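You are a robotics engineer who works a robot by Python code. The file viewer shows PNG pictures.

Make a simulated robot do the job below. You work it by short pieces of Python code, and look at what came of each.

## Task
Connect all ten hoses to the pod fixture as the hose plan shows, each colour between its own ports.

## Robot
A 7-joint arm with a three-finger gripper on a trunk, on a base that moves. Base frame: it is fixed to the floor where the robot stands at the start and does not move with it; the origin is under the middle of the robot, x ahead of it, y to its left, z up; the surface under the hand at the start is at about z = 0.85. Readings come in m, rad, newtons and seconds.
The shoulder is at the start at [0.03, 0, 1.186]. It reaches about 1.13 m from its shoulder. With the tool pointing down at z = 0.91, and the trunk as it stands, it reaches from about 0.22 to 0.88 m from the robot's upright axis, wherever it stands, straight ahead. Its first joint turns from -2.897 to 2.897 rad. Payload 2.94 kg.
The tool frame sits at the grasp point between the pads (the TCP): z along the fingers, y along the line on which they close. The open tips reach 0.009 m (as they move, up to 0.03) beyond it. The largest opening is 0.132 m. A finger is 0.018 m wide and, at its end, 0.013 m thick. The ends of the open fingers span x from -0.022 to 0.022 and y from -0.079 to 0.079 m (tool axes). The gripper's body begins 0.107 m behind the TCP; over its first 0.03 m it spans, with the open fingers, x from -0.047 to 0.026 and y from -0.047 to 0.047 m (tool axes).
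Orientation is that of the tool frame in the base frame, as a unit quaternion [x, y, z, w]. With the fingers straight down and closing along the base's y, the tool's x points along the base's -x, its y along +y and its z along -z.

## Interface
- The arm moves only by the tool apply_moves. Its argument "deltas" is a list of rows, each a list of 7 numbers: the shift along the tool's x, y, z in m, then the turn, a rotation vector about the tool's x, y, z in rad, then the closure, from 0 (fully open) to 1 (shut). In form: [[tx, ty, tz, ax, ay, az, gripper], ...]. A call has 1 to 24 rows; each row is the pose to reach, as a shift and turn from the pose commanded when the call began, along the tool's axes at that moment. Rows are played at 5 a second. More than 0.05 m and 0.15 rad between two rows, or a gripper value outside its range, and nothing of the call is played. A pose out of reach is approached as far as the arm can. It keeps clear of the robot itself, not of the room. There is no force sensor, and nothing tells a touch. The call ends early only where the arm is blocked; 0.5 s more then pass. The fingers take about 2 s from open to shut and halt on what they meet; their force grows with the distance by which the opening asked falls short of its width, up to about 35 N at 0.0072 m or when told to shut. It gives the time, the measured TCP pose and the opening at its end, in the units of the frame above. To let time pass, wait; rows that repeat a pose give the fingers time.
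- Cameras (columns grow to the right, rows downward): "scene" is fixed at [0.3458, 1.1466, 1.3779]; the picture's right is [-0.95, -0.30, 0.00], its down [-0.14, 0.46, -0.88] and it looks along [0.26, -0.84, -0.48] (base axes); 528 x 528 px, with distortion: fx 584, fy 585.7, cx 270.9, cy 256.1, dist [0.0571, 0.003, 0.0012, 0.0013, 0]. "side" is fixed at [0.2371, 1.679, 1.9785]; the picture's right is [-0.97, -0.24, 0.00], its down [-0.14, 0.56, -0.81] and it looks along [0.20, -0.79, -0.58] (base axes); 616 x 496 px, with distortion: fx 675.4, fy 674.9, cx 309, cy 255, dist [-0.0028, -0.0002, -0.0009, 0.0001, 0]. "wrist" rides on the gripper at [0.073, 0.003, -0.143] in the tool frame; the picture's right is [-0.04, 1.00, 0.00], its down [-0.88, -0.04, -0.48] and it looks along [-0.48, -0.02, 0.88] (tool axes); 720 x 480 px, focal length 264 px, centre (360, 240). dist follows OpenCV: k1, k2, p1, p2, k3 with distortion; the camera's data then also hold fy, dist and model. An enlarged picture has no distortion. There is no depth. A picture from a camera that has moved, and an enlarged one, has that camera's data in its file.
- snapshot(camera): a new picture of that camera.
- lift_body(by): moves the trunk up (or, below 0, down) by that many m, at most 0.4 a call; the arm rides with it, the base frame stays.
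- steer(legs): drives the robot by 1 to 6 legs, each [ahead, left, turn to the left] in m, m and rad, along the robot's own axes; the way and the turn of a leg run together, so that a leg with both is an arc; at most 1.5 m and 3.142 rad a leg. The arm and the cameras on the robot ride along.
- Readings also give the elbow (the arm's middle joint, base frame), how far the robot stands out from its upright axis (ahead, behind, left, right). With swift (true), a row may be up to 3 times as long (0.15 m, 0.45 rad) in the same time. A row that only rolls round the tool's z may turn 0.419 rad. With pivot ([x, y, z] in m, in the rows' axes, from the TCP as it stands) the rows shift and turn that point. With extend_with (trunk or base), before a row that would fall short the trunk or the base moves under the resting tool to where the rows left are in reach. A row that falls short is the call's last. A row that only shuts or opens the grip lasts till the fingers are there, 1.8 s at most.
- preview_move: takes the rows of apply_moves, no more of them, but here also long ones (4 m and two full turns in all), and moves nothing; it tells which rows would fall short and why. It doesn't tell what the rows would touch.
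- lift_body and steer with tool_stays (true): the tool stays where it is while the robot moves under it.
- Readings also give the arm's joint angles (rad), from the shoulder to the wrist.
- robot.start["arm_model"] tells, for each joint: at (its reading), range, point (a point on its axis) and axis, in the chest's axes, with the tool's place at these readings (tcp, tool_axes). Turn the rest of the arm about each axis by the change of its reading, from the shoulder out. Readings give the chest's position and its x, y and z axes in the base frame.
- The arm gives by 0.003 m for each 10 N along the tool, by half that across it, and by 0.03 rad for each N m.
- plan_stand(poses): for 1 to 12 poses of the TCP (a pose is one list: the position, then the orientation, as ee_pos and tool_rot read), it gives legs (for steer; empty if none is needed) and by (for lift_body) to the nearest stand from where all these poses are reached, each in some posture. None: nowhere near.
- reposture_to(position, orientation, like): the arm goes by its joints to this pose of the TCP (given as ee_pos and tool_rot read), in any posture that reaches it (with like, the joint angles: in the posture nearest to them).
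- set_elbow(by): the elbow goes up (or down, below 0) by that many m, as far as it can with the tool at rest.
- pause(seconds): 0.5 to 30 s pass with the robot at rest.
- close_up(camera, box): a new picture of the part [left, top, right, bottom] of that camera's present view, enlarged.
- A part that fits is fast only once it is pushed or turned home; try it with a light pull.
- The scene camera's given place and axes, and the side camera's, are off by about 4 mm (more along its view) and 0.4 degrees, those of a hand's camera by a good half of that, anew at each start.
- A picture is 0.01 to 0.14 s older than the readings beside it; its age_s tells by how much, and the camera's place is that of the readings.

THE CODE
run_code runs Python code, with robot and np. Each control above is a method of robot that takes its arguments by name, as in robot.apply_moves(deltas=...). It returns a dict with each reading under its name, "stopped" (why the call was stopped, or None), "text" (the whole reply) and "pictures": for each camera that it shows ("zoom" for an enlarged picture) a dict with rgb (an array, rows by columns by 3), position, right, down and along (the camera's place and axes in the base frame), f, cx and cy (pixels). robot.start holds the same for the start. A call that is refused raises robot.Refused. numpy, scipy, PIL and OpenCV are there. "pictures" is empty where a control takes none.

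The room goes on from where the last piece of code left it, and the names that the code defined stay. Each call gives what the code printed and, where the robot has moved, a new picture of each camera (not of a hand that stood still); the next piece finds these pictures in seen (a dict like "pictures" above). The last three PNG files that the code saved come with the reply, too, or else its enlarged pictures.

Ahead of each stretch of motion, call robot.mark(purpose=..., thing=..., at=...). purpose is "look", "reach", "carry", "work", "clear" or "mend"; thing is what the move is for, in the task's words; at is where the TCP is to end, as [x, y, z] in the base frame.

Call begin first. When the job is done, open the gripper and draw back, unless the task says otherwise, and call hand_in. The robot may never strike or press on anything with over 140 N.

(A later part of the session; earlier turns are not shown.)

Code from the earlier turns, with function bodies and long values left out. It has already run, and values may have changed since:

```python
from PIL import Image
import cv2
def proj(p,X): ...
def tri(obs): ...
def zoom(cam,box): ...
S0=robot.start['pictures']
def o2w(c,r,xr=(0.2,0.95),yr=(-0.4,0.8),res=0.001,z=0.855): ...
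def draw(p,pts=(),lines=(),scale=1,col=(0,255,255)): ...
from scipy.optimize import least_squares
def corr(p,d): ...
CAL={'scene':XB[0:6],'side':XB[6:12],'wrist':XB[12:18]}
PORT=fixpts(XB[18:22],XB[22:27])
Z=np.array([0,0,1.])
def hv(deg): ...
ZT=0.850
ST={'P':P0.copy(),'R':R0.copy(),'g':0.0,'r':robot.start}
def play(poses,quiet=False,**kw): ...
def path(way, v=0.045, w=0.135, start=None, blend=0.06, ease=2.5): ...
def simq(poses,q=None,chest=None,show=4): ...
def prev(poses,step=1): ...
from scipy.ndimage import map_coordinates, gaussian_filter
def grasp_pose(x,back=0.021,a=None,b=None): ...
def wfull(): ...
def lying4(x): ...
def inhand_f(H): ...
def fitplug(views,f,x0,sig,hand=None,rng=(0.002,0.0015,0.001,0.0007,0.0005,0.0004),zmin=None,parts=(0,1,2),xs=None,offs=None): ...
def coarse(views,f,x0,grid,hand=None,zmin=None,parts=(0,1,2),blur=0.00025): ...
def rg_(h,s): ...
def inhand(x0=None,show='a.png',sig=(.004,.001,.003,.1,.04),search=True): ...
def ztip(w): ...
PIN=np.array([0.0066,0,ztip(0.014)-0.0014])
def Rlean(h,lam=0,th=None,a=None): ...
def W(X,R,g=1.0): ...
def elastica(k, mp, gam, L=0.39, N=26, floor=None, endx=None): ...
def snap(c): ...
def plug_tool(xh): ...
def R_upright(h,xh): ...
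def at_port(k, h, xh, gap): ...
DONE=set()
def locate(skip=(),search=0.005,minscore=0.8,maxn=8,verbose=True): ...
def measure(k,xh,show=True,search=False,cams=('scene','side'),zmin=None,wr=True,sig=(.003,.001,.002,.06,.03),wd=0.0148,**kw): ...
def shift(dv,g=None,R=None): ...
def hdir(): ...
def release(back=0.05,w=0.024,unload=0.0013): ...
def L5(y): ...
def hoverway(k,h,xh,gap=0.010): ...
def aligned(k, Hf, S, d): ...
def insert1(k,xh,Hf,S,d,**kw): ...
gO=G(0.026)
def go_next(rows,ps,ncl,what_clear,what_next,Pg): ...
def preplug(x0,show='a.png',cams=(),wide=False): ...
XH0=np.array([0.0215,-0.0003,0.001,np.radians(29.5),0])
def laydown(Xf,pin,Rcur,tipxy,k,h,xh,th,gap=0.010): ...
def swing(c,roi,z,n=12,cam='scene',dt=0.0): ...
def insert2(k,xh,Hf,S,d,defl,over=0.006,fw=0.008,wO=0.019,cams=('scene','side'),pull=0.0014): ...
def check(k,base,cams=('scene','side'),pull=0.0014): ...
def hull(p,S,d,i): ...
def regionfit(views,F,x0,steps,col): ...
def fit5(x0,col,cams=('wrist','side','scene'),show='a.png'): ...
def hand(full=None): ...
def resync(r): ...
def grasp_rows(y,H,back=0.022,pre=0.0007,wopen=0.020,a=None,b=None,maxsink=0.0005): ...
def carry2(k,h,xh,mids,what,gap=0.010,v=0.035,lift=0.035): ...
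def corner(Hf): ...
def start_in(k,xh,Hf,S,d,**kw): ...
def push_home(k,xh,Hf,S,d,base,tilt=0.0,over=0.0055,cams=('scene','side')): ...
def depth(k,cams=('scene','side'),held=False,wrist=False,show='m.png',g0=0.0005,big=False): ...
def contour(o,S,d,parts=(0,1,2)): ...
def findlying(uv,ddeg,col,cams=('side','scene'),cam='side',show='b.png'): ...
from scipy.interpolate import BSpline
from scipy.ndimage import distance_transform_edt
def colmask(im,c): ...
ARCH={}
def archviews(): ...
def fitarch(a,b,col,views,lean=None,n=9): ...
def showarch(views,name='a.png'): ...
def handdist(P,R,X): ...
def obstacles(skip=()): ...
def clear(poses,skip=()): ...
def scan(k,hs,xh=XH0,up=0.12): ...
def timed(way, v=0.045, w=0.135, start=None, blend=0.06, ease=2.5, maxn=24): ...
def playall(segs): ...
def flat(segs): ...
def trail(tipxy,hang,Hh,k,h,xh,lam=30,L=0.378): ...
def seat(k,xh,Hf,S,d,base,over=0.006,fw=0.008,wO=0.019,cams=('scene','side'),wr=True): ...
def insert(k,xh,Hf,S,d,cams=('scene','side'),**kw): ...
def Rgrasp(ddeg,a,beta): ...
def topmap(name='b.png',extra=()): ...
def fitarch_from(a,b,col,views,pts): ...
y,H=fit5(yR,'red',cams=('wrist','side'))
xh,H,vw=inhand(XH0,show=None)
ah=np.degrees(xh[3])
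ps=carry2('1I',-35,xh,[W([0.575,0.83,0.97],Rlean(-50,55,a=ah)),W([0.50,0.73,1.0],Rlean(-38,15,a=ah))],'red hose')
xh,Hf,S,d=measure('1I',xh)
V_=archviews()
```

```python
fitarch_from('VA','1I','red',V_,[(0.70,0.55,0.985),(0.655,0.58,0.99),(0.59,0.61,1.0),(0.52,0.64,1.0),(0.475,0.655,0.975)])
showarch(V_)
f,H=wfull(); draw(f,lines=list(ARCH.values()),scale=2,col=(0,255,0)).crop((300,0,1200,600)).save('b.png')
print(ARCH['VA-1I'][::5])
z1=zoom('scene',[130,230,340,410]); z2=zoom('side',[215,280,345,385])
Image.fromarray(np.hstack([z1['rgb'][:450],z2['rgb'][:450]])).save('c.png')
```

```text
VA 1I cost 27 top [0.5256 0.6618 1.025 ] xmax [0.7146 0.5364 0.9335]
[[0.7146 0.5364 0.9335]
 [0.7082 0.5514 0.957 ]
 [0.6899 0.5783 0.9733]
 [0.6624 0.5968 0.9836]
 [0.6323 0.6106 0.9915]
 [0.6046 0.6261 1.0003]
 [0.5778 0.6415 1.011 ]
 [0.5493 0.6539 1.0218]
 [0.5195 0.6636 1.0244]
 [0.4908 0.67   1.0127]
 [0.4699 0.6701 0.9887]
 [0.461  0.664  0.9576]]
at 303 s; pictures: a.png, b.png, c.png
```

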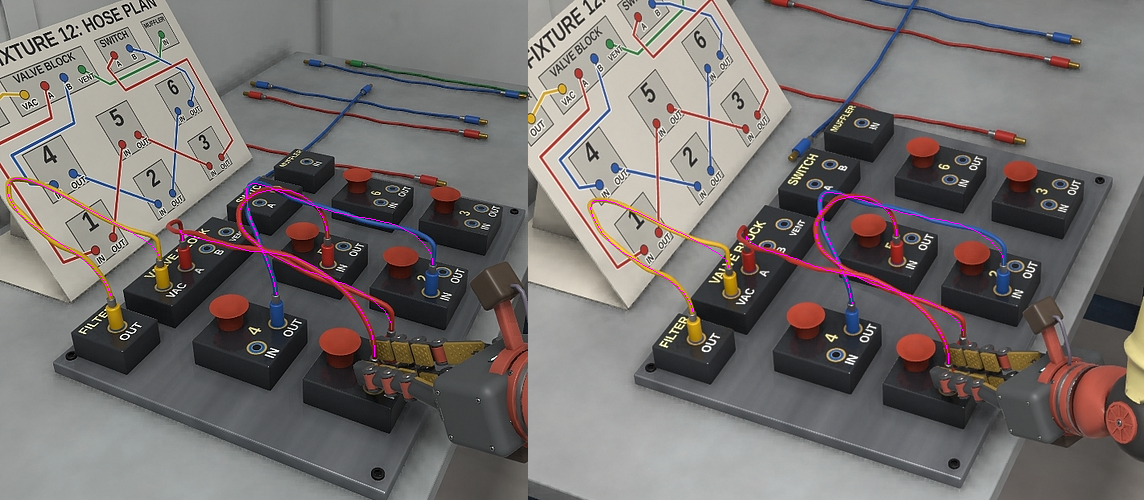

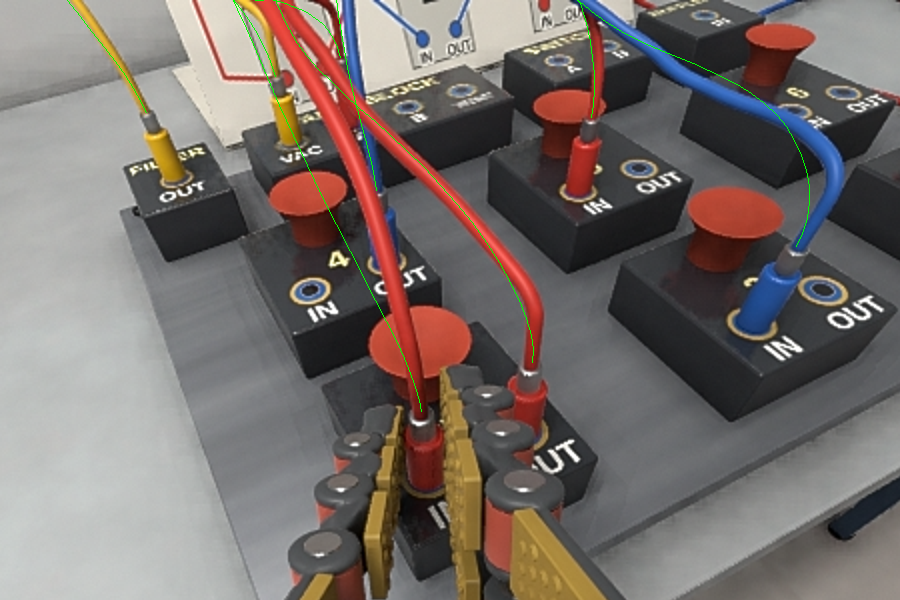

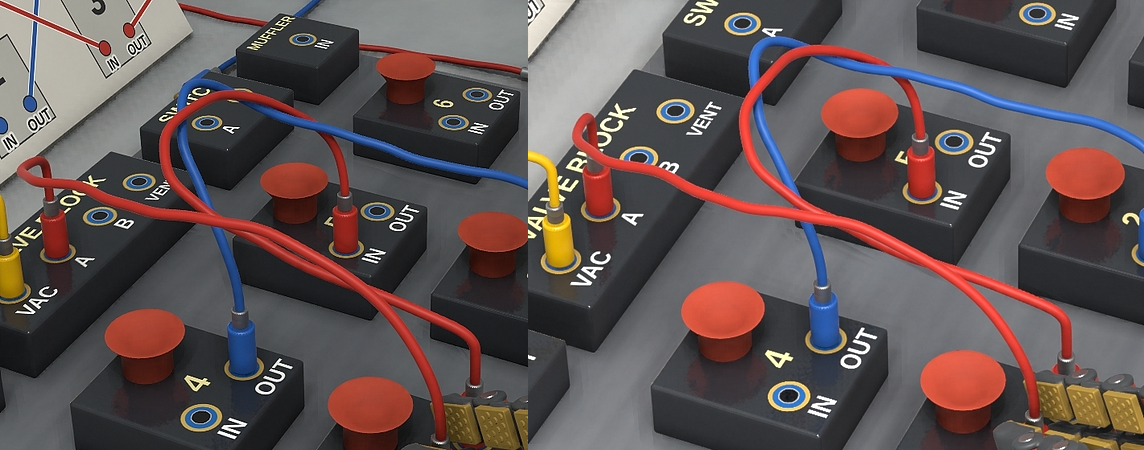

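```python
def refit(key,col,views,wr=None,caps=(0.015,0.005)):
    a,b=key.split('-'); A=PORT[a]+Z*0.0365; B=PORT[b]+Z*0.0365; n=11
    kn=np.r_[0,0,0,np.linspace(0,1,n-2),1,1,1]; t=np.linspace(0,1,60); M=BSpline.design_matrix(t,kn,3).toarray(); dts=[]
    C0=np.linalg.lstsq(M,ARCH[key],rcond=None)[0]; vs=list(views)+([wr] if wr else [])
    for p in vs:
        m=colmask(p['rgb'],col).astype(np.uint8); kk=17 if p is wr else 11; big=cv2.morphologyEx(m,cv2.MORPH_OPEN,np.ones((kk,kk),np.uint8)); m=(m>0)&(cv2.dilate(big,np.ones((3,3),np.uint8))==0)
        dts.append((distance_transform_edt(~m)-distance_transform_edt(m)).astype(np.float32))
    def ctrl(x): return np.r_[[A,A+Z*0.014],x.reshape(-1,3),[B+Z*0.014,B]]
    def res(x,cap):
        C=ctrl(x); P=M@C; seg=np.linalg.norm(np.diff(P,axis=0),axis=1); out=[(seg-0.39/59)/0.001,np.diff(C,2,axis=0).ravel()/0.025]
        for p,dt in zip(vs,dts):
            uv=proj(p,P); ok=(uv[:,0]>2)&(uv[:,0]<dt.shape[1]-2)&(uv[:,1]>2)&(uv[:,1]<dt.shape[0]-2)
            dd=np.maximum(map_coordinates(dt,[uv[:,1]-.5,uv[:,0]-.5],order=1,mode='nearest')+2.0,0)/p['f']*np.linalg.norm(P-p['position'],axis=1)
            out.append(ok*cap*np.tanh(dd/cap)/0.002)
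        return np.concatenate(out)
    x=C0[2:-2].ravel()
    for cap in caps: r=least_squares(res,x,args=(cap,),x_scale=0.01,diff_step=1e-4,max_nfev=40); x=r.x
    P=M@ctrl(x); ARCH[key]=P; print(key,'cost %.0f'%r.cost,'top',P[P[:,2].argmax()])
f,H=wfull()
for key,col in (('VA-1I','red'),('4O-2I','blue'),('1O-5I','red')): refit(key,col,V_,f)
showarch(V_); draw(f,lines=list(ARCH.values()),scale=2,col=(0,255,0)).crop((300,0,1200,600)).save('c.png')
print(ARCH['VA-1I'][::5])
scan('VB',[45,60,75,90,105,120]); scan('4I',[-90,-75,-60,-45,-30])
yR=findlying(proj(S0['side'],o2w(980,261))[0],-95,'blue')
```

```text
VA-1I cost 33 top [0.5376 0.6516 1.0198]
4O-2I cost 63 top [0.6234 0.5453 1.0223]
1O-5I cost 30 top [0.6193 0.5701 1.0144]
[[0.7146 0.5364 0.9335]
 [0.7085 0.5552 0.9561]
 [0.6902 0.58   0.9722]
 [0.6635 0.5941 0.9834]
 [0.6346 0.6073 0.9882]
 [0.6068 0.6203 0.9947]
 [0.5807 0.6332 1.0061]
 [0.5546 0.646  1.0175]
 [0.5256 0.6542 1.0185]
 [0.4973 0.6579 1.0069]
 [0.4757 0.6598 0.986 ]
 [0.4628 0.6608 0.9576]]
VB 45 seat {'cups': 12, 'plugVA': 18, 'VA-1I': 24, '4O-2I': 37} | from above {'cups': 12, 'plugVA': 18, 'VA-1I': 24, '4O-2I': 33, '1O-5I': 39}
VB 60 seat {'cups': 17, 'plugVA': 23, 'VA-1I': 29} | from above {'cups': 17, 'plugVA': 23, 'VA-1I': 29}
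VB 75 seat {'plugVA': 26, 'VA-1I': 32, 'cups': 36} | from above {'plugVA': 26, 'VA-1I': 32, 'cups': 36}
VB 90 seat {'plugVA': 26, 'VA-1I': 32} | from above {'plugVA': 26, 'VA-1I': 32}
VB 105 seat {'plugVA': 23, 'VA-1I': 29} | from above {'plugVA': 23, 'VA-1I': 29}
VB 120 seat {'plugVA': 17, 'VA-1I': 23} | from above {'plugVA': 17, 'VA-1I': 23}
4I -90 seat {'cups': 11, 'plug4O': 26, '4O-2I': 32} | from above {'VA-1I': 0, '1O-5I': 5, 'cups': 11, 'plug4O': 26, '4O-2I': 32}
4I -75 seat {'cups': 17, 'plug4O': 23, '4O-2I': 29} | from above {'VA-1I': 0, '1O-5I': 0, 'cups': 17, 'plug4O': 23, '4O-2I': 29}
4I -60 seat {'plug4O': 17, 'cups': 21, '4O-2I': 23, 'VA-1I': 36, '1O-5I': 37} | from above {'1O-5I': 0, 'VA-1I': 0, 'plug4O': 17, 'cups': 21, '4O-2I': 23}
4I -45 seat {'plug4O': 10, 'cups': 12, 'VA-1I': 16, '4O-2I': 16, 'plug1I': 24, '1O-5I': 24} | from above {'1O-5I': 0, 'VA-1I': 0, 'plug4O': 10, 'cups': 12, '4O-2I': 16, 'plug1I': 24}
4I -30 seat {'VA-1I': 0, 'cups': 4, 'plug4O': 8, '1O-5I': 10, 'plug1I': 12, '4O-2I': 13, 'plug1O': 34} | from above {'1O-5I': 0, 'VA-1I': 0, 'cups': 4, 'plug4O': 8, 'plug1I': 12, '4O-2I': 13, 'plug1O': 34}
plug [ 0.6866 -0.171 ] -98.0 table dz 0.7 mm, incline 0.9 deg res 0.00 314
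at 303 s; pictures: a.png, c.png, b.png
```

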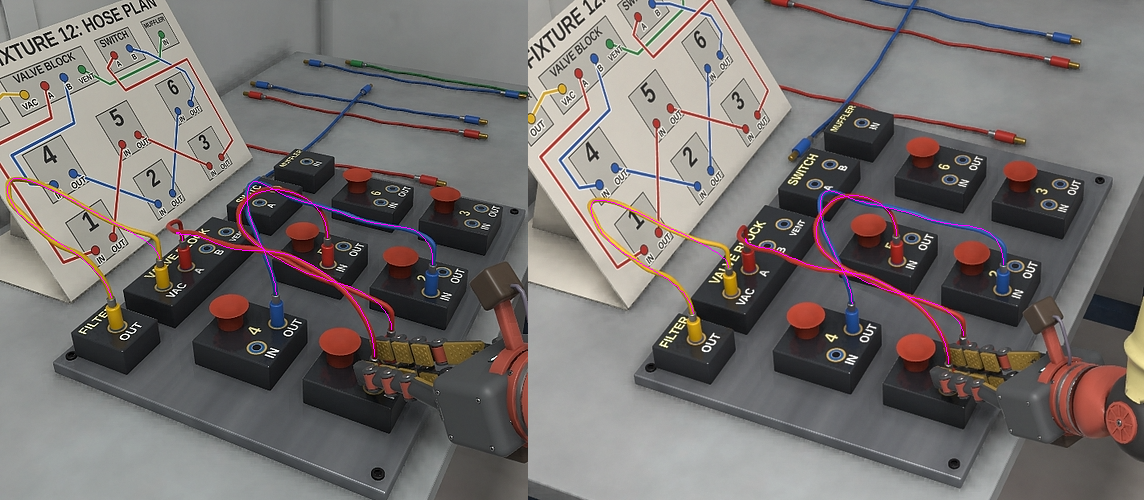

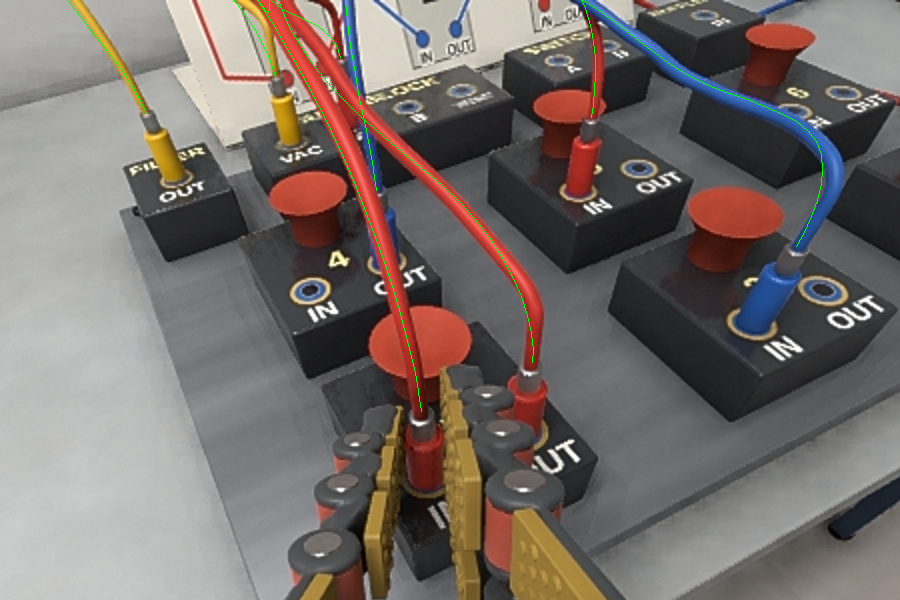

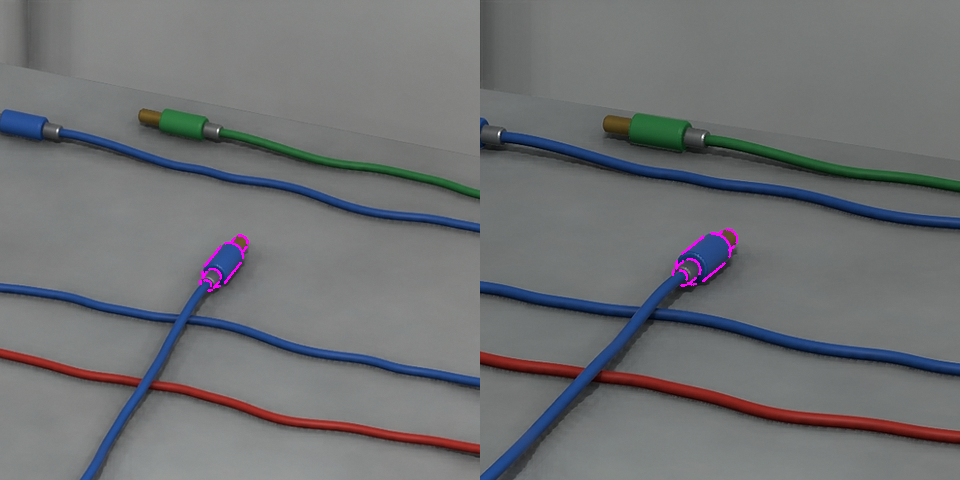

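```python
Pg,Rg=grasp_pose(yR[:3],0.022)
rows,st,wb=release(unload=ST['pull'],back=0.05,w=0.020)
way=[wb,W((0.405,0.715,1.06),Rlean(-52,22),gO),W((0.48,0.62,1.18),Rlean(-105,60),gO),W((0.58,0.36,1.19),Rlean(-175,85),gO),W((0.665,0.04,1.09),Rlean(-245,90),gO),(Pg-0.12*Rg[:,2],Rg,gO),(Pg-0.04*Rg[:,2],Rg,gO)]
ps=path(way,start=st); print(len(ps)); simq(ps,show=3); print(clear(ps[2:],skip=('1I',)))
for i in range(0,10): print(i,clear(ps[i:i+1],skip=('1I',)))
prev(ps,2)
```

```text
41
0 [0.4395 0.6766 0.9373] [-1.14  0.24  0.96  1.62 -1.25  1.14 -0.31] 
3 [0.4018 0.7122 1.0115] [-1.17  0.12  0.81  1.66 -0.94  1.14 -0.53] 
6 [0.4018 0.7201 1.0904] [-1.04  0.02  0.66  1.64 -0.58  1.17 -0.76] 
9 [0.4337 0.6827 1.1365] [-0.83 -0.08  0.6   1.65 -0.37  1.14 -0.78] 
12 [0.4656 0.6452 1.1827] [-0.6  -0.14  0.55  1.64 -0.12  1.14 -0.81] 
15 [0.4961 0.5852 1.2075] [-0.38 -0.22  0.54  1.68  0.02  1.07 -0.75] 
18 [0.5251 0.5023 1.2107] [-0.17 -0.31  0.57  1.75  0.07  0.93 -0.61] 
21 [0.5541 0.4194 1.2139] [ 0.02 -0.35  0.59  1.78  0.12  0.79 -0.45] 
24 [0.583  0.3311 1.2071] [ 0.17 -0.33  0.62  1.77  0.1   0.65 -0.22] 
27 [0.6113 0.2289 1.1743] [ 0.27 -0.21  0.65  1.68 -0.15  0.56  0.25] 
30 [0.6397 0.1266 1.1414] [ 0.36 -0.04  0.69  1.5  -0.42  0.58  0.77] 
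33 [0.6626 0.0273 1.0969] [ 0.43  0.17  0.72  1.27 -0.58  0.66  1.2 ] 
36 [ 0.6661 -0.0616  1.0116] [ 0.53  0.37  0.78  1.07 -0.69  0.61  1.62] 
39 [ 0.6765 -0.1285  0.9232] [ 0.6   0.61  0.76  0.88 -0.73  0.57  1.74] 
40 [ 0.6777 -0.1331  0.9157] [ 0.6   0.64  0.76  0.86 -0.73  0.56  1.74] 
{'VA-1I': 39}
0 {'VA-1I': 0, 'plug1O': 12, '1O-5I': 14, 'cups': 29}
1 {'VA-1I': 12, 'plug1O': 34, '1O-5I': 34}
2 {'VA-1I': 39}
3 {}
4 {}
5 {}
6 {}
7 {}
8 {}
9 {}
would fall short: row 15, 16, 17, 18, 19, 20, 21 (row 15: joint 5 at its end (1 is at the shoulder); short by 0.012 m and 1.012 rad; another posture of the arm reaches the last pose; with extend_with the robot looks for a place from which the rows are in reach)
at 303 s; pictures: scene, wrist, side
```

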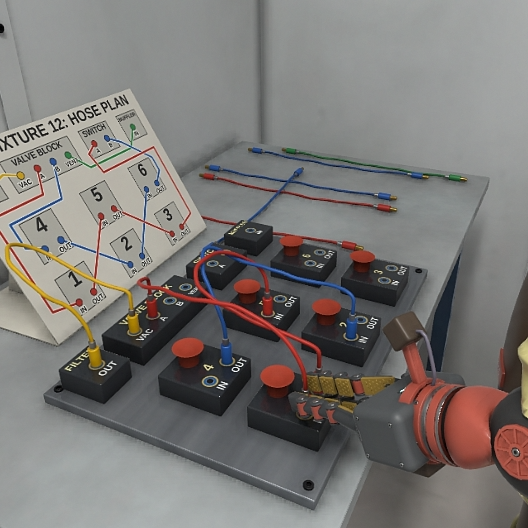

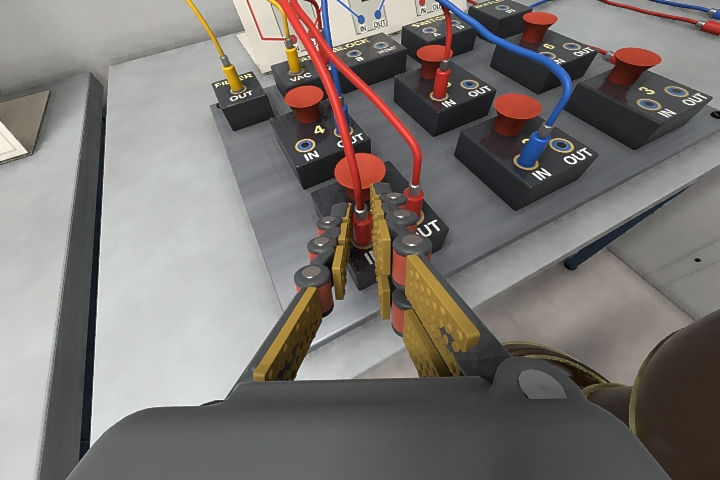

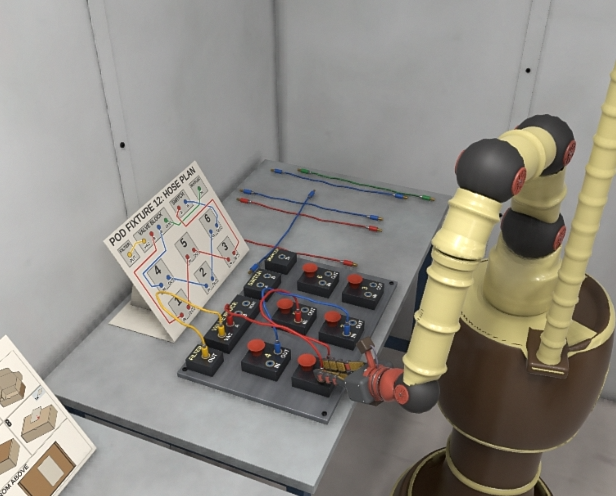

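```python
def go_next2(rows,st,way,ncl,what_clear,what_next,Pg,**kw):
    # first ncl waypoints: draw back; the rest: reach
    p1=path(way[:ncl],start=st,ease=1.5); robot.mark(purpose='clear',thing=what_clear,at=[float(v) for v in p1[-1][0]]); play(rows+p1)
    robot.mark(purpose='reach',thing=what_next,at=[float(v) for v in Pg]); return playall(timed(way[ncl:],**kw))
go_next2(rows,st,way,2,'red hose at pod 1 IN','blue hose',Pg)
y,H=fit5(yR,'blue',cams=('wrist','side'))
```

```text
t 305.7 pos [0.3926 0.7324 1.0762] err mm [ 0.6  0.8 -0.1] rot mrad [2.6 3.  1.8] w 0.0259 q [-1.105, 0.051, 0.672, 1.637, -0.642, 1.182, -0.757] stopped None
t 310.1 pos [0.564  0.391  1.2148] err mm [ 0.8 -2.4 -0.1] rot mrad [ 6.8 -1.1  4. ] w 0.0259 q [0.07, -0.36, 0.588, 1.798, 0.141, 0.742, -0.403] stopped None
t 315.3 pos [ 0.6787 -0.133   0.9146] err mm [ 1.   0.1 -1.1] rot mrad [ 0.8 -3.3 -0.4] w 0.0259 q [0.595, 0.595, 0.78, 0.894, -0.757, 0.55, 1.775] stopped None
plug [ 0.6855 -0.174 ] -98.0 table dz 1.1 mm, incline 0.9 deg res 0.00 158
at 315 s; pictures: scene, wrist, side, a.png
```

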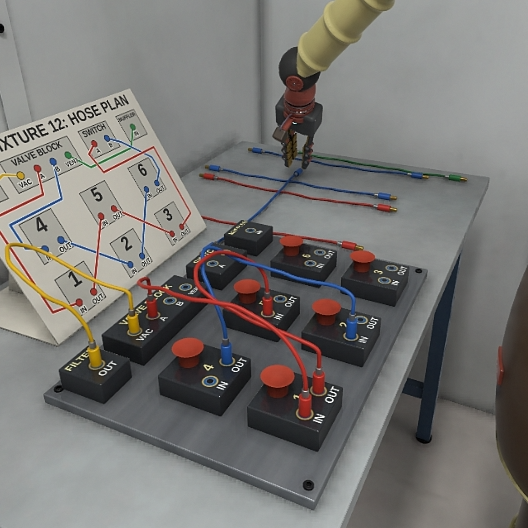

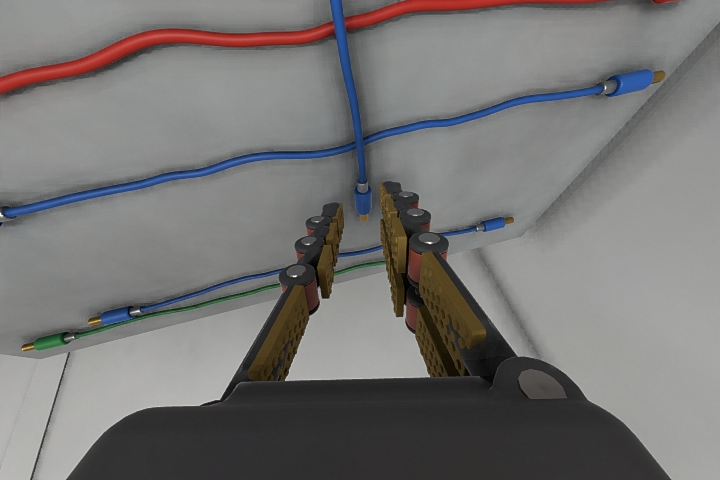

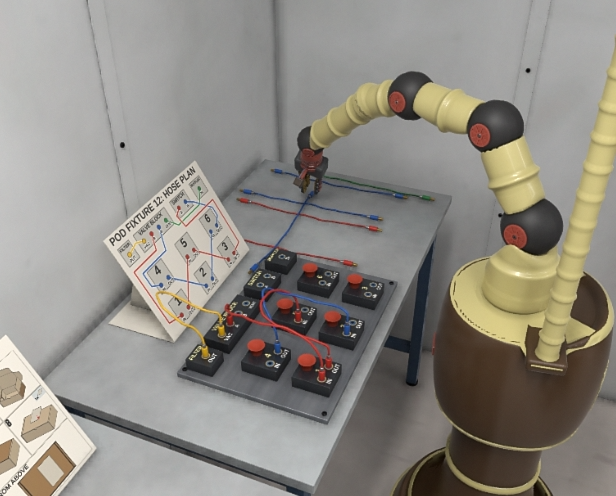

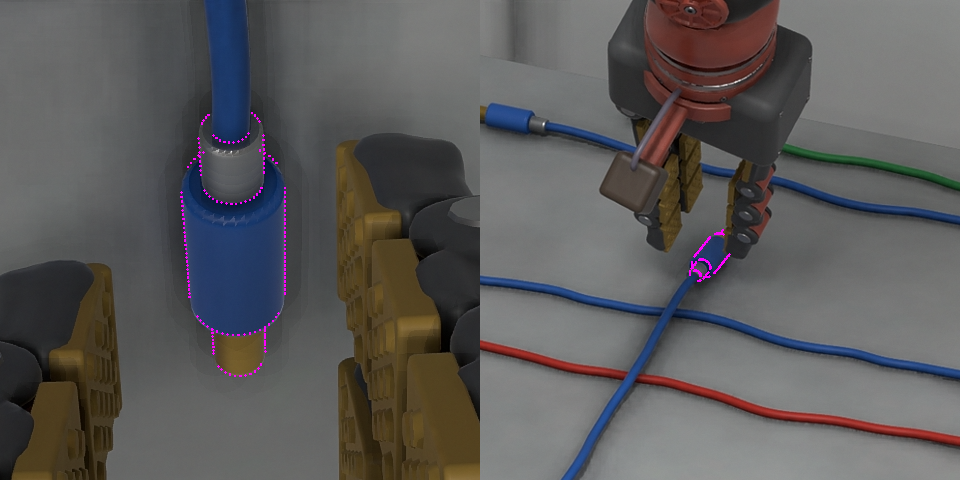

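```python
fit5.ztab=min(fit5.ztab,ZT+0.0005)
play(grasp_rows(y,H,back=0.022,pre=0.0015)); xh,H,vw=inhand(XH0)
```

```text
room -0.1 sink -0.1 up 1.4
t 317.4 pos [ 0.6861 -0.1584  0.8824] err mm [ 3.  -0.7  0.6] rot mrad [ 4.2 -1.1 -1. ] w 0.014 q [0.62, 0.712, 0.738, 0.817, -0.74, 0.543, 1.74] stopped None
in hand mm [22.03 -0.31  0.64] deg [30.6 -0. ] res 0.058 121 sd [0.8 0.  0.6 5.8 2. ]
at 317 s; pictures: scene, wrist, side, a.png
```

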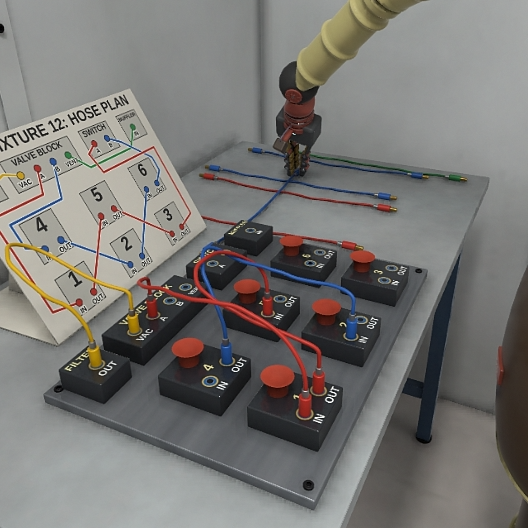

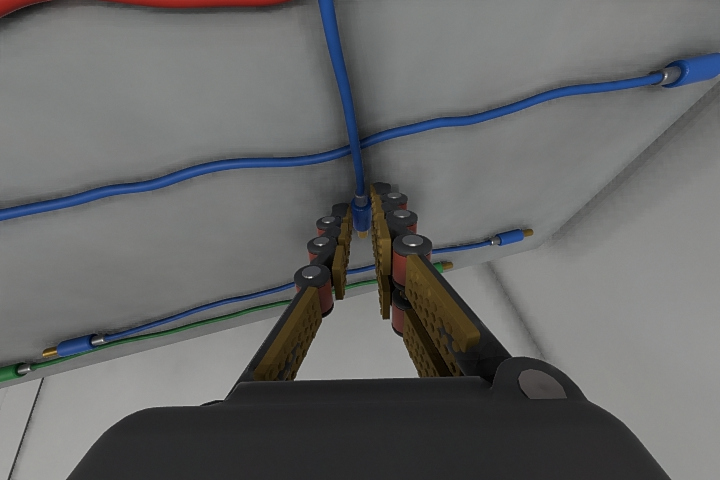

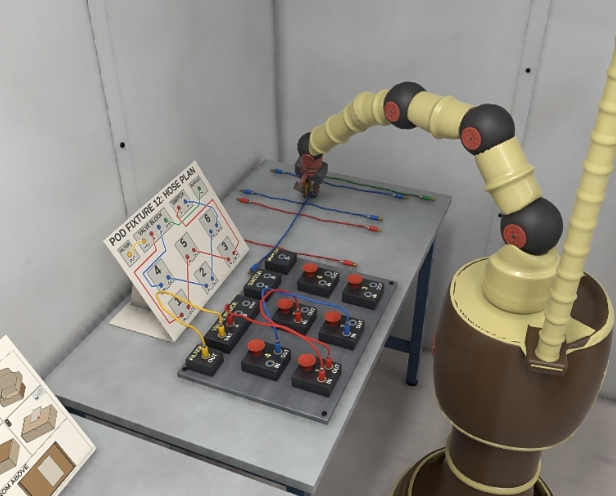

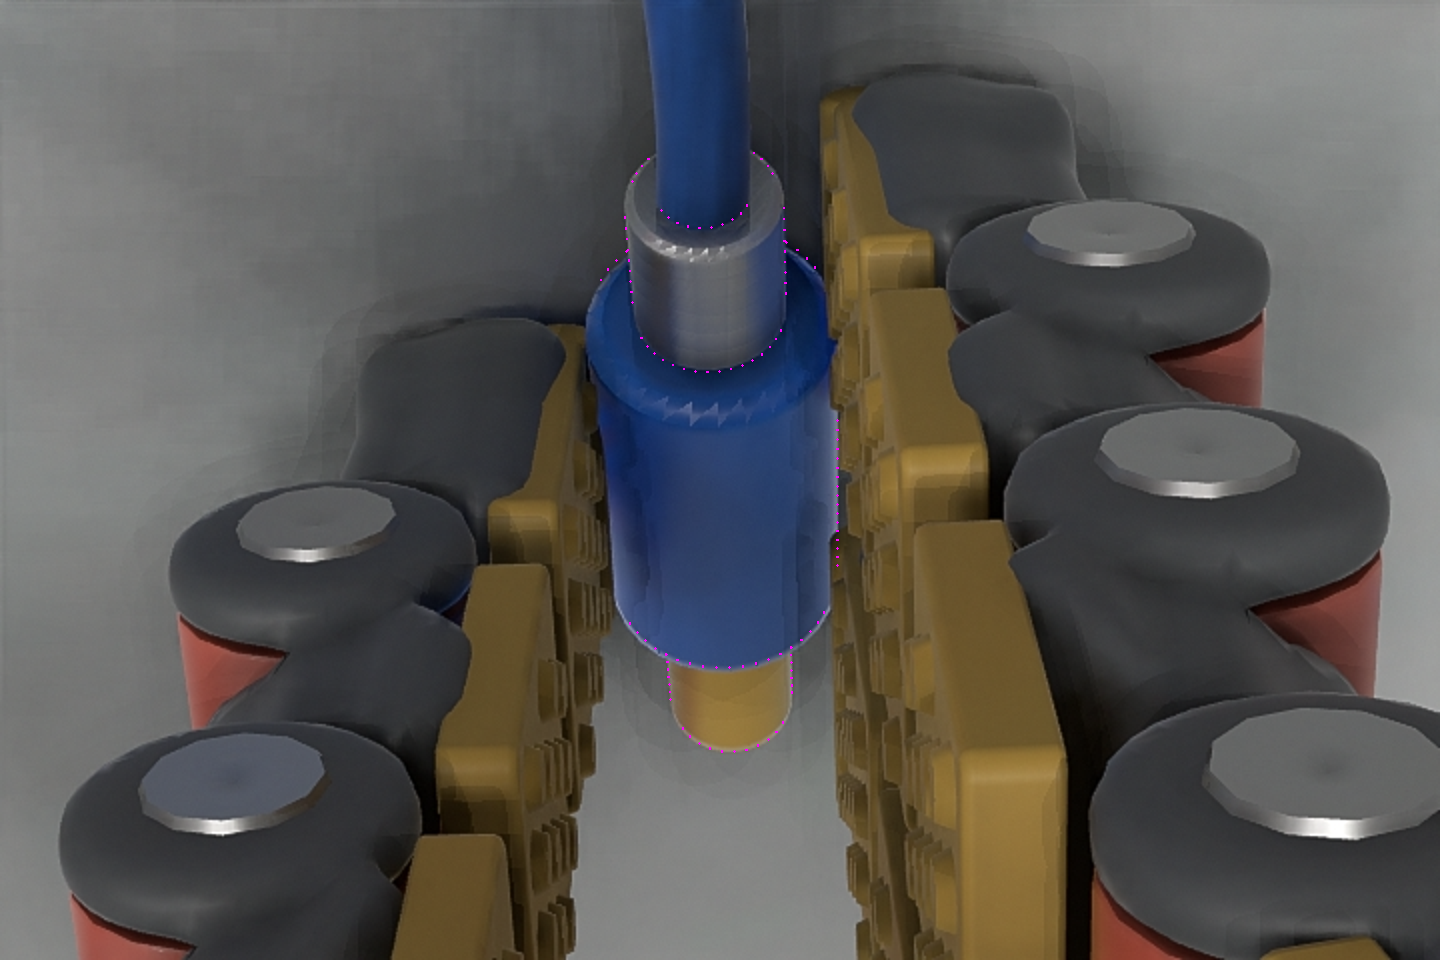

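```python
a=np.degrees(xh[3]); T=PORT['VB']+0.35*hv(118); pin=T-0.075*hv(115); print(T,pin)
way=[shift([0,0.004,0.05]),W((0.705,-0.06,1.05),Rlean(82,90,a=a)),W((0.73,0.08,1.19),Rlean(82,90,a=a)),W((0.73,0.17,1.31),Rlean(85,90,a=a)),W((0.66,0.33,1.43),Rlean(97,88,a=a)),W((0.59,0.62,1.445),Rlean(112,85,a=a)),W((pin[0],pin[1]-0.01,1.42),Rlean(115,85,a=a)),W((pin[0],pin[1],1.28),Rlean(115,85,a=a))]
segs=timed(way,v=0.04,ease=5); print([len(s) for s in segs]); simq(flat(segs)); prev(flat(segs),2)
for s in segs: print(s[-1][0]+s[-1][1]@PIN)
```

```text
[0.5439 0.8039 0.897 ] [0.5756 0.736  0.897 ]
[22, 22]
0 [ 0.6831 -0.1574  0.8857] [ 0.62  0.71  0.74  0.81 -0.74  0.55  1.74] 
4 [ 0.6893 -0.1263  0.9708] [ 0.57  0.6   0.68  0.89 -0.66  0.7   1.65] 
8 [ 0.7095 -0.0328  1.0952] [ 0.42  0.54  0.55  0.89 -0.59  1.08  1.55] 
12 [0.7288 0.077  1.2059] [ 0.26  0.44  0.48  0.89 -0.55  1.3   1.59] 
16 [0.7288 0.174  1.3286] [ 0.13  0.39  0.37  0.84 -0.54  1.52  1.55] 
20 [0.7012 0.2429 1.3851] [ 0.03  0.28  0.36  0.9  -0.52  1.59  1.53] 
24 [0.688  0.2725 1.4074] [-0.01  0.24  0.35  0.91 -0.52  1.62  1.52] 
28 [0.6458 0.391  1.4588] [-0.21  0.15  0.32  0.95 -0.5   1.72  1.53] 
32 [0.6081 0.5434 1.4669] [-0.47  0.16  0.31  0.93 -0.47  1.8   1.64] 
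36 [0.5783 0.6953 1.4543] [-0.71  0.31  0.26  0.79 -0.45  1.89  1.75] 
40 [0.5734 0.7382 1.3415] [-0.77  0.26  0.41  0.94 -0.43  1.68  1.89] 
43 [0.5734 0.7407 1.3062] [-0.77  0.24  0.45  0.99 -0.42  1.61  1.92] 
every row is in reach
[0.6999 0.2388 1.3616]
[0.5756 0.736  1.28  ]
at 317 s; pictures: scene, wrist, side
```

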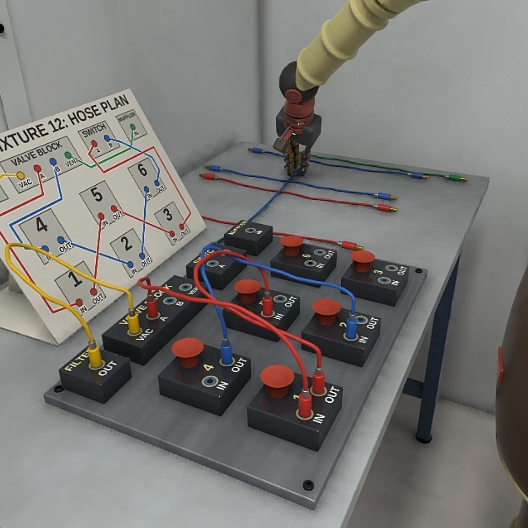

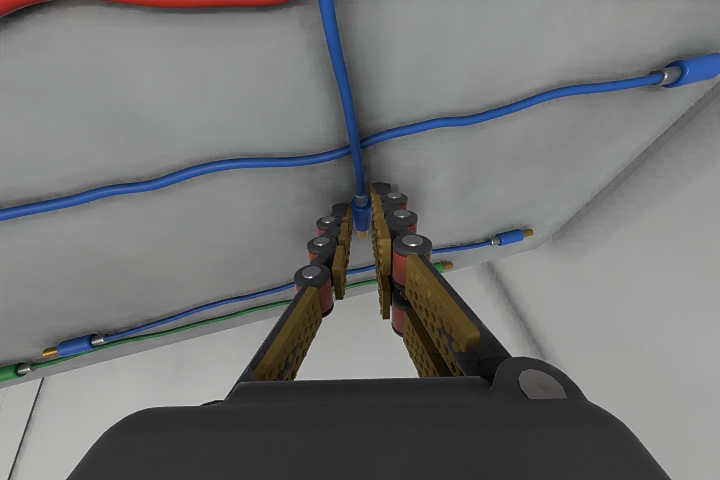

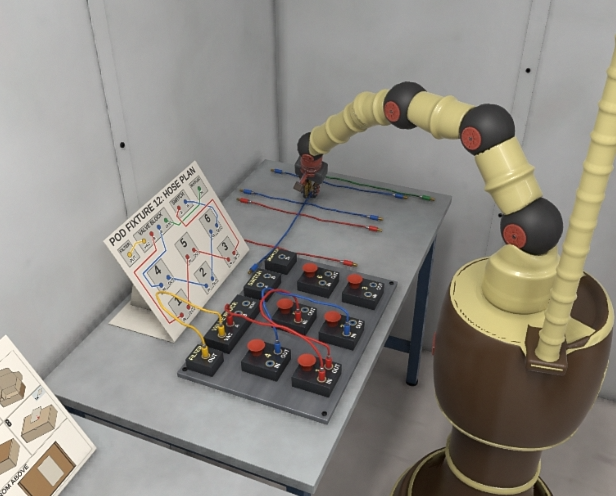

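```python
robot.mark(purpose='carry',thing='blue hose to VALVE BLOCK B',at=[float(v) for v in at_port('VB',85,xh,0.01)[0]])
playall(segs)
p=snap('side'); X=np.r_[T[:2],1.28-0.343]; uv=proj(p,X)[0]; print(uv)
roi=(int(uv[0]-50),int(uv[1]-28),int(uv[0]+50),int(uv[1]+50))
o=swing('blue',roi,1.28-0.343,cam='side')
```

```text
t 323.0 pos [0.7002 0.2435 1.3867] err mm [ 0.3 -2.4 -0.6] rot mrad [ 3.1  0.5 -3.2] w 0.014 q [0.038, 0.267, 0.346, 0.916, -0.513, 1.585, 1.52] stopped None
t 327.9 pos [0.5737 0.7396 1.306 ] err mm [ 0.3 -1.1 -0.2] rot mrad [ 3.7  4.  -4.5] w 0.014 q [-0.761, 0.236, 0.419, 1.026, -0.415, 1.606, 1.918] stopped None
[265.1413 407.7928]
[[0.52, 0.868], [0.522, 0.869], [0.522, 0.866], [0.523, 0.86], [0.522, 0.848], [0.521, 0.833], [0.518, 0.825], [0.517, 0.824], [0.515, 0.829], [0.515, 0.841], [0.517, 0.854], [0.517, 0.861]]
mean [0.5191 0.8481 0.937 ] half range [0.0037 0.0224 0.    ]
at 329 s; pictures: scene, wrist, side, a.png
```

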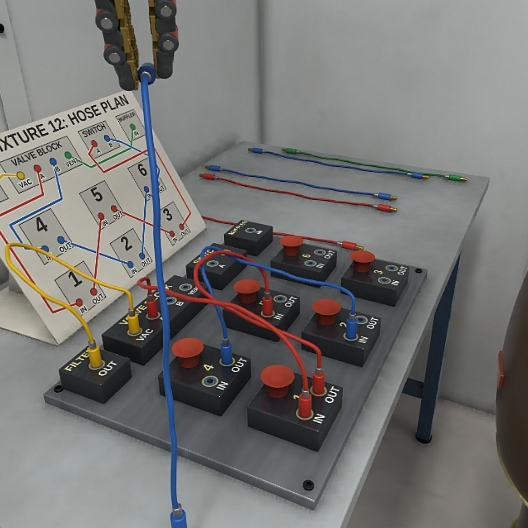

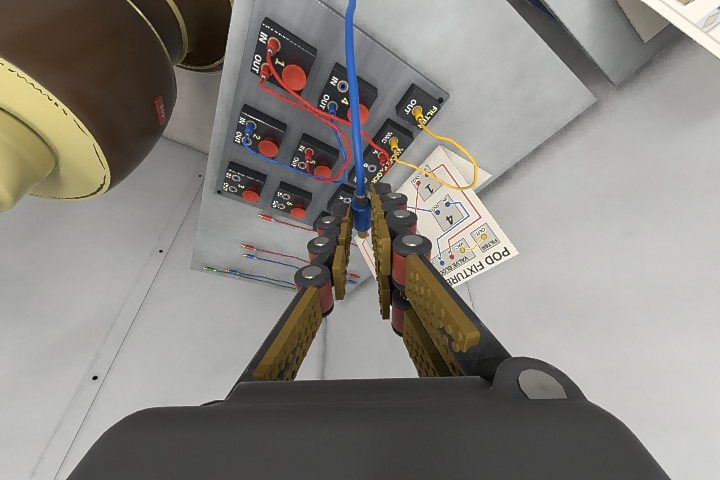

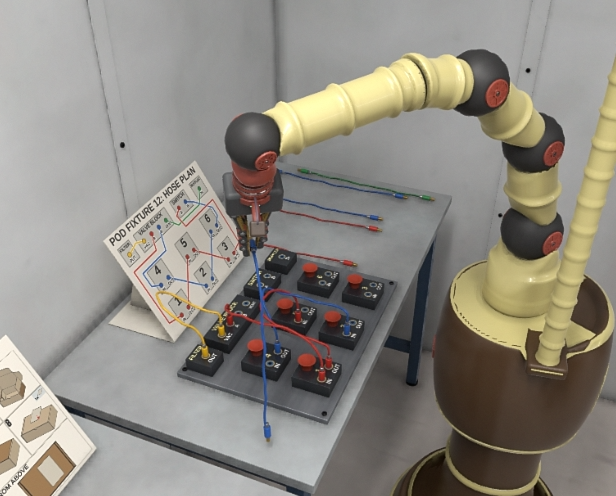

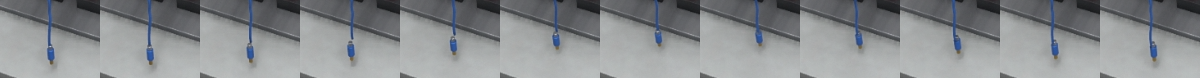

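```python
def crimp_px(p,col,roi):
    l,t,r_,b=roi; im=p['rgb'][t:b,l:r_]; m=colmask(im,col); rows=np.where(m.any(1))[0]
    wd=m.sum(1); return im,m,wd
out=[];ims=[]
for i in range(14):
    a_=corr(zoom('scene',[134,440,222,528]),CAL['scene']); b_=corr(zoom('side',[215,380,318,463]),CAL['side'])
    out.append((a_,b_))
Image.fromarray(np.vstack([np.hstack([cv2.resize(o[0]['rgb'],(200,200)) for o in out[-7:]]),np.hstack([cv2.resize(o[1]['rgb'],(200,161)) for o in out[-7:]])])).save('a.png')
Image.fromarray(np.hstack([out[-1][0]['rgb'][:490],out[-1][1]['rgb'][:490]])).save('b.png')
def bodytop(p,col):
    m=colmask(p['rgb'],col); wd=m.sum(1); hw=np.median(wd[20:80]); rr=np.where(wd>1.55*hw)[0]
    if len(rr)==0: return None
    r0=rr[0]; c=np.where(m[r0+2])[0] if r0+2<len(wd) else np.where(m[r0])[0]; return (c.mean()+.5,r0+.5)
res=[]
for a_,b_ in out:
    u,v=bodytop(a_,'blue'),bodytop(b_,'blue')
    if u and v:
        t=tri([(a_,u),(b_,v)]); print(np.round(u),np.round(v),t)
```

```text
[323. 354.] [323. 246.] (array([0.5337, 0.8139, 0.9115]), [8.14614730270406e-05, 8.146147302701197e-05])
[324. 354.] [323. 246.] (array([0.5339, 0.8133, 0.9107]), [9.913808436262187e-05, 9.913808436271317e-05])
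[324. 354.] [323. 246.] (array([0.5339, 0.8133, 0.9107]), [9.913808436262187e-05, 9.913808436271317e-05])
[324. 354.] [323. 246.] (array([0.534 , 0.8131, 0.9105]), [0.00010404527169060003, 0.0001040452716909074])
[323. 354.] [323. 246.] (array([0.5337, 0.8139, 0.9115]), [8.14614730270406e-05, 8.146147302701197e-05])
[323. 354.] [322. 246.] (array([0.5342, 0.813 , 0.9102]), [0.0001923784788067384, 0.00019237847880696732])
[323. 354.] [323. 246.] (array([0.5337, 0.8139, 0.9115]), [8.14614730270406e-05, 8.146147302701197e-05])
[324. 354.] [323. 246.] (array([0.5339, 0.8133, 0.9107]), [9.913808436262187e-05, 9.913808436271317e-05])
[323. 354.] [323. 246.] (array([0.5336, 0.814 , 0.9116]), [0.00015293363799733813, 0.00015293363799722477])
[323. 354.] [322. 246.] (array([0.5343, 0.8129, 0.9102]), [0.00011731858316452716, 0.00011731858316449299])
[324. 354.] [323. 246.] (array([0.534 , 0.8131, 0.9105]), [0.00010404527169060003, 0.0001040452716909074])
[324. 354.] [323. 246.] (array([0.534 , 0.8131, 0.9105]), [0.00010404527169060003, 0.0001040452716909074])
[323. 354.] [323. 246.] (array([0.5337, 0.8139, 0.9115]), [8.14614730270406e-05, 8.146147302701197e-05])
[324. 354.] [323. 246.] (array([0.5339, 0.8133, 0.9107]), [9.913808436262187e-05, 9.913808436271317e-05])
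at 333 s; pictures: a.png, b.png
```

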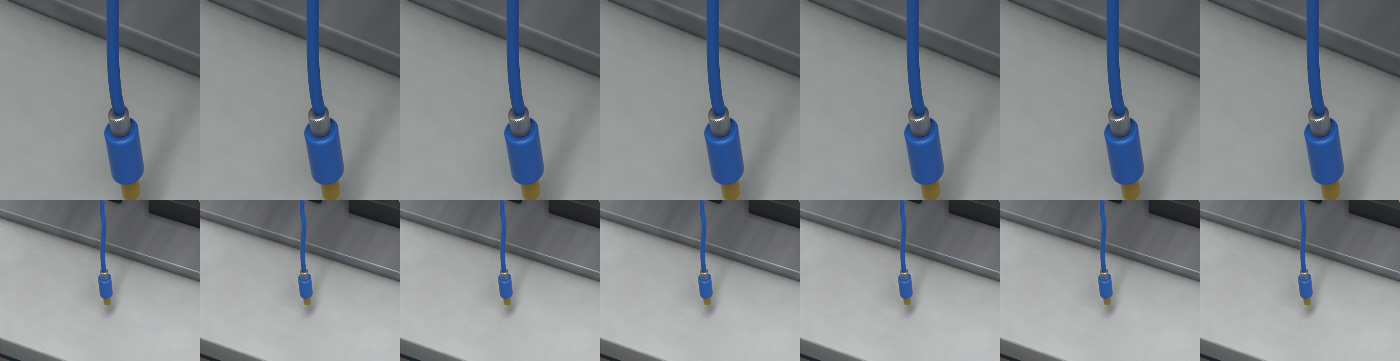

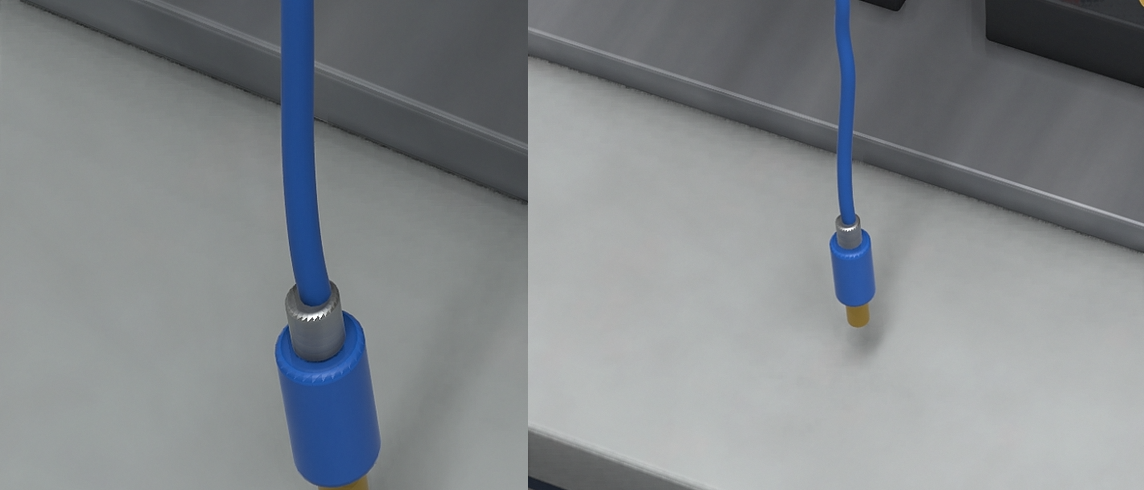

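```python
pinch=ST['P']+ST['R']@PIN; hang=np.array([0.530-pinch[0],0.816-pinch[1],0]); Hh=pinch[2]-0.870; print(hang,Hh)
k='VB';h=88
way=trail(T,hang,Hh,k,h,xh)[1:]+hoverway(k,h,xh)
for w_ in way: print(w_[0]+w_[1]@PIN)
ps=path(way,v=0.035,blend=0.03); print(len(ps)); simq(ps); prev(ps,1+len(ps)//25); print(clear(ps))
```

```text
[-0.0456  0.08    0.    ] 0.41000000000000003
[0.5896 0.7239 1.256 ]
[0.6237 0.6538 1.1876]
[0.666  0.5744 1.1244]
[0.6965 0.517  1.043 ]
[0.71   0.4935 0.9728]
[0.71   0.4935 0.9428]
22
0 [0.5765 0.7381 1.3009] [-0.75  0.24  0.43  1.03 -0.42  1.59  1.91] 
4 [0.5985 0.696  1.2556] [-0.56  0.05  0.54  1.21 -0.14  1.24  1.85] 
8 [0.614  0.6508 1.2188] [-0.27 -0.13  0.68  1.4   0.44  0.93  1.46] 
12 [0.6519 0.5736 1.157 ] [-0.04 -0.07  0.79  1.39  0.75  0.92  1.08] 
16 [0.6928 0.4967 1.0588] [0.14 0.19 0.85 1.22 0.89 1.05 0.84] 
20 [0.7091 0.4679 0.957 ] [0.26 0.58 0.83 0.99 1.05 1.32 0.75] 
21 [0.7091 0.4679 0.9503] [0.26 0.6  0.83 0.98 1.05 1.32 0.74] 
every row is in reach
{'plugVA': 35, 'VA-1I': 37}
at 333 s; pictures: scene, wrist, side
```

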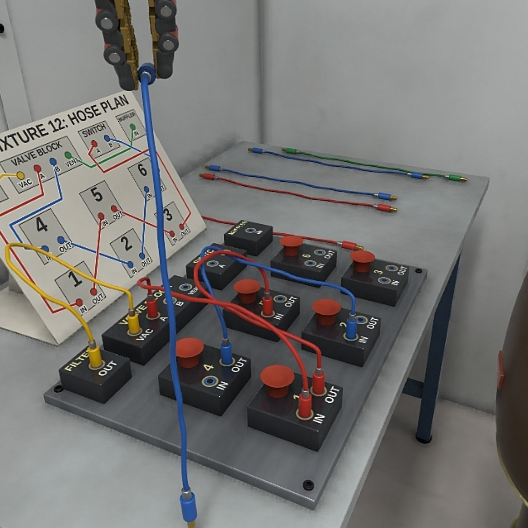

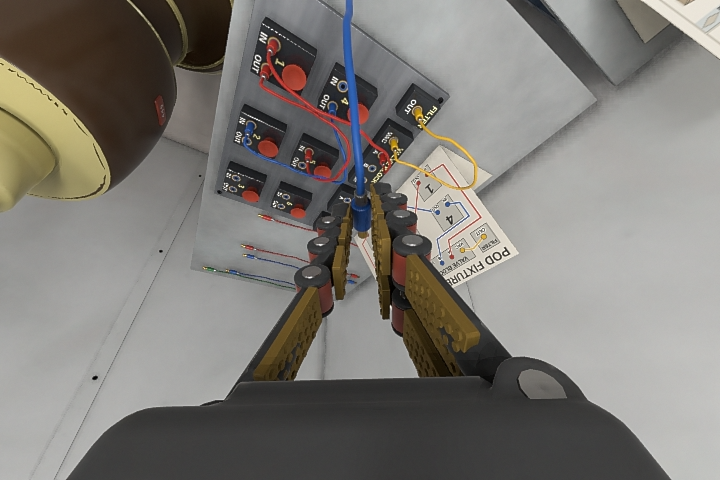

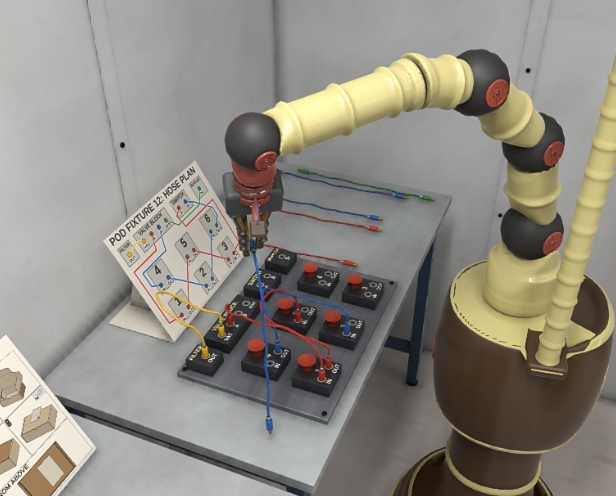

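```python
robot.mark(purpose='carry',thing='blue hose to VALVE BLOCK B',at=[float(v) for v in ps[-1][0]])
play(ps); xh,Hf,S,d=measure('VB',xh)
```

```text
t 338.2 pos [0.7091 0.4673 0.9501] err mm [-0.  -0.6 -0.2] rot mrad [0.8 1.3 2.6] w 0.014 q [0.253, 0.588, 0.805, 1.025, 1.058, 1.309, 0.73] stopped None
VB [-0.8 -0.4] 0.52; VENT [-0.8 -0.3] 0.93; 5O [-0.4  0. ] 0.96; 4I [-0.6 -0. ] 0.85; 
corr mm [0.7 0.1 0.7] mrad [-2.1 -1.4  1.3] rms 0.29 3
in hand [22.5 -0.3  1. ] [29.4 -0. ] res 0.01 421 | tip-port mm [ 0.35 -1.91  9.29] tilt deg [ 0.  -1.3]
at 338 s; pictures: scene, wrist, side, m.png
```

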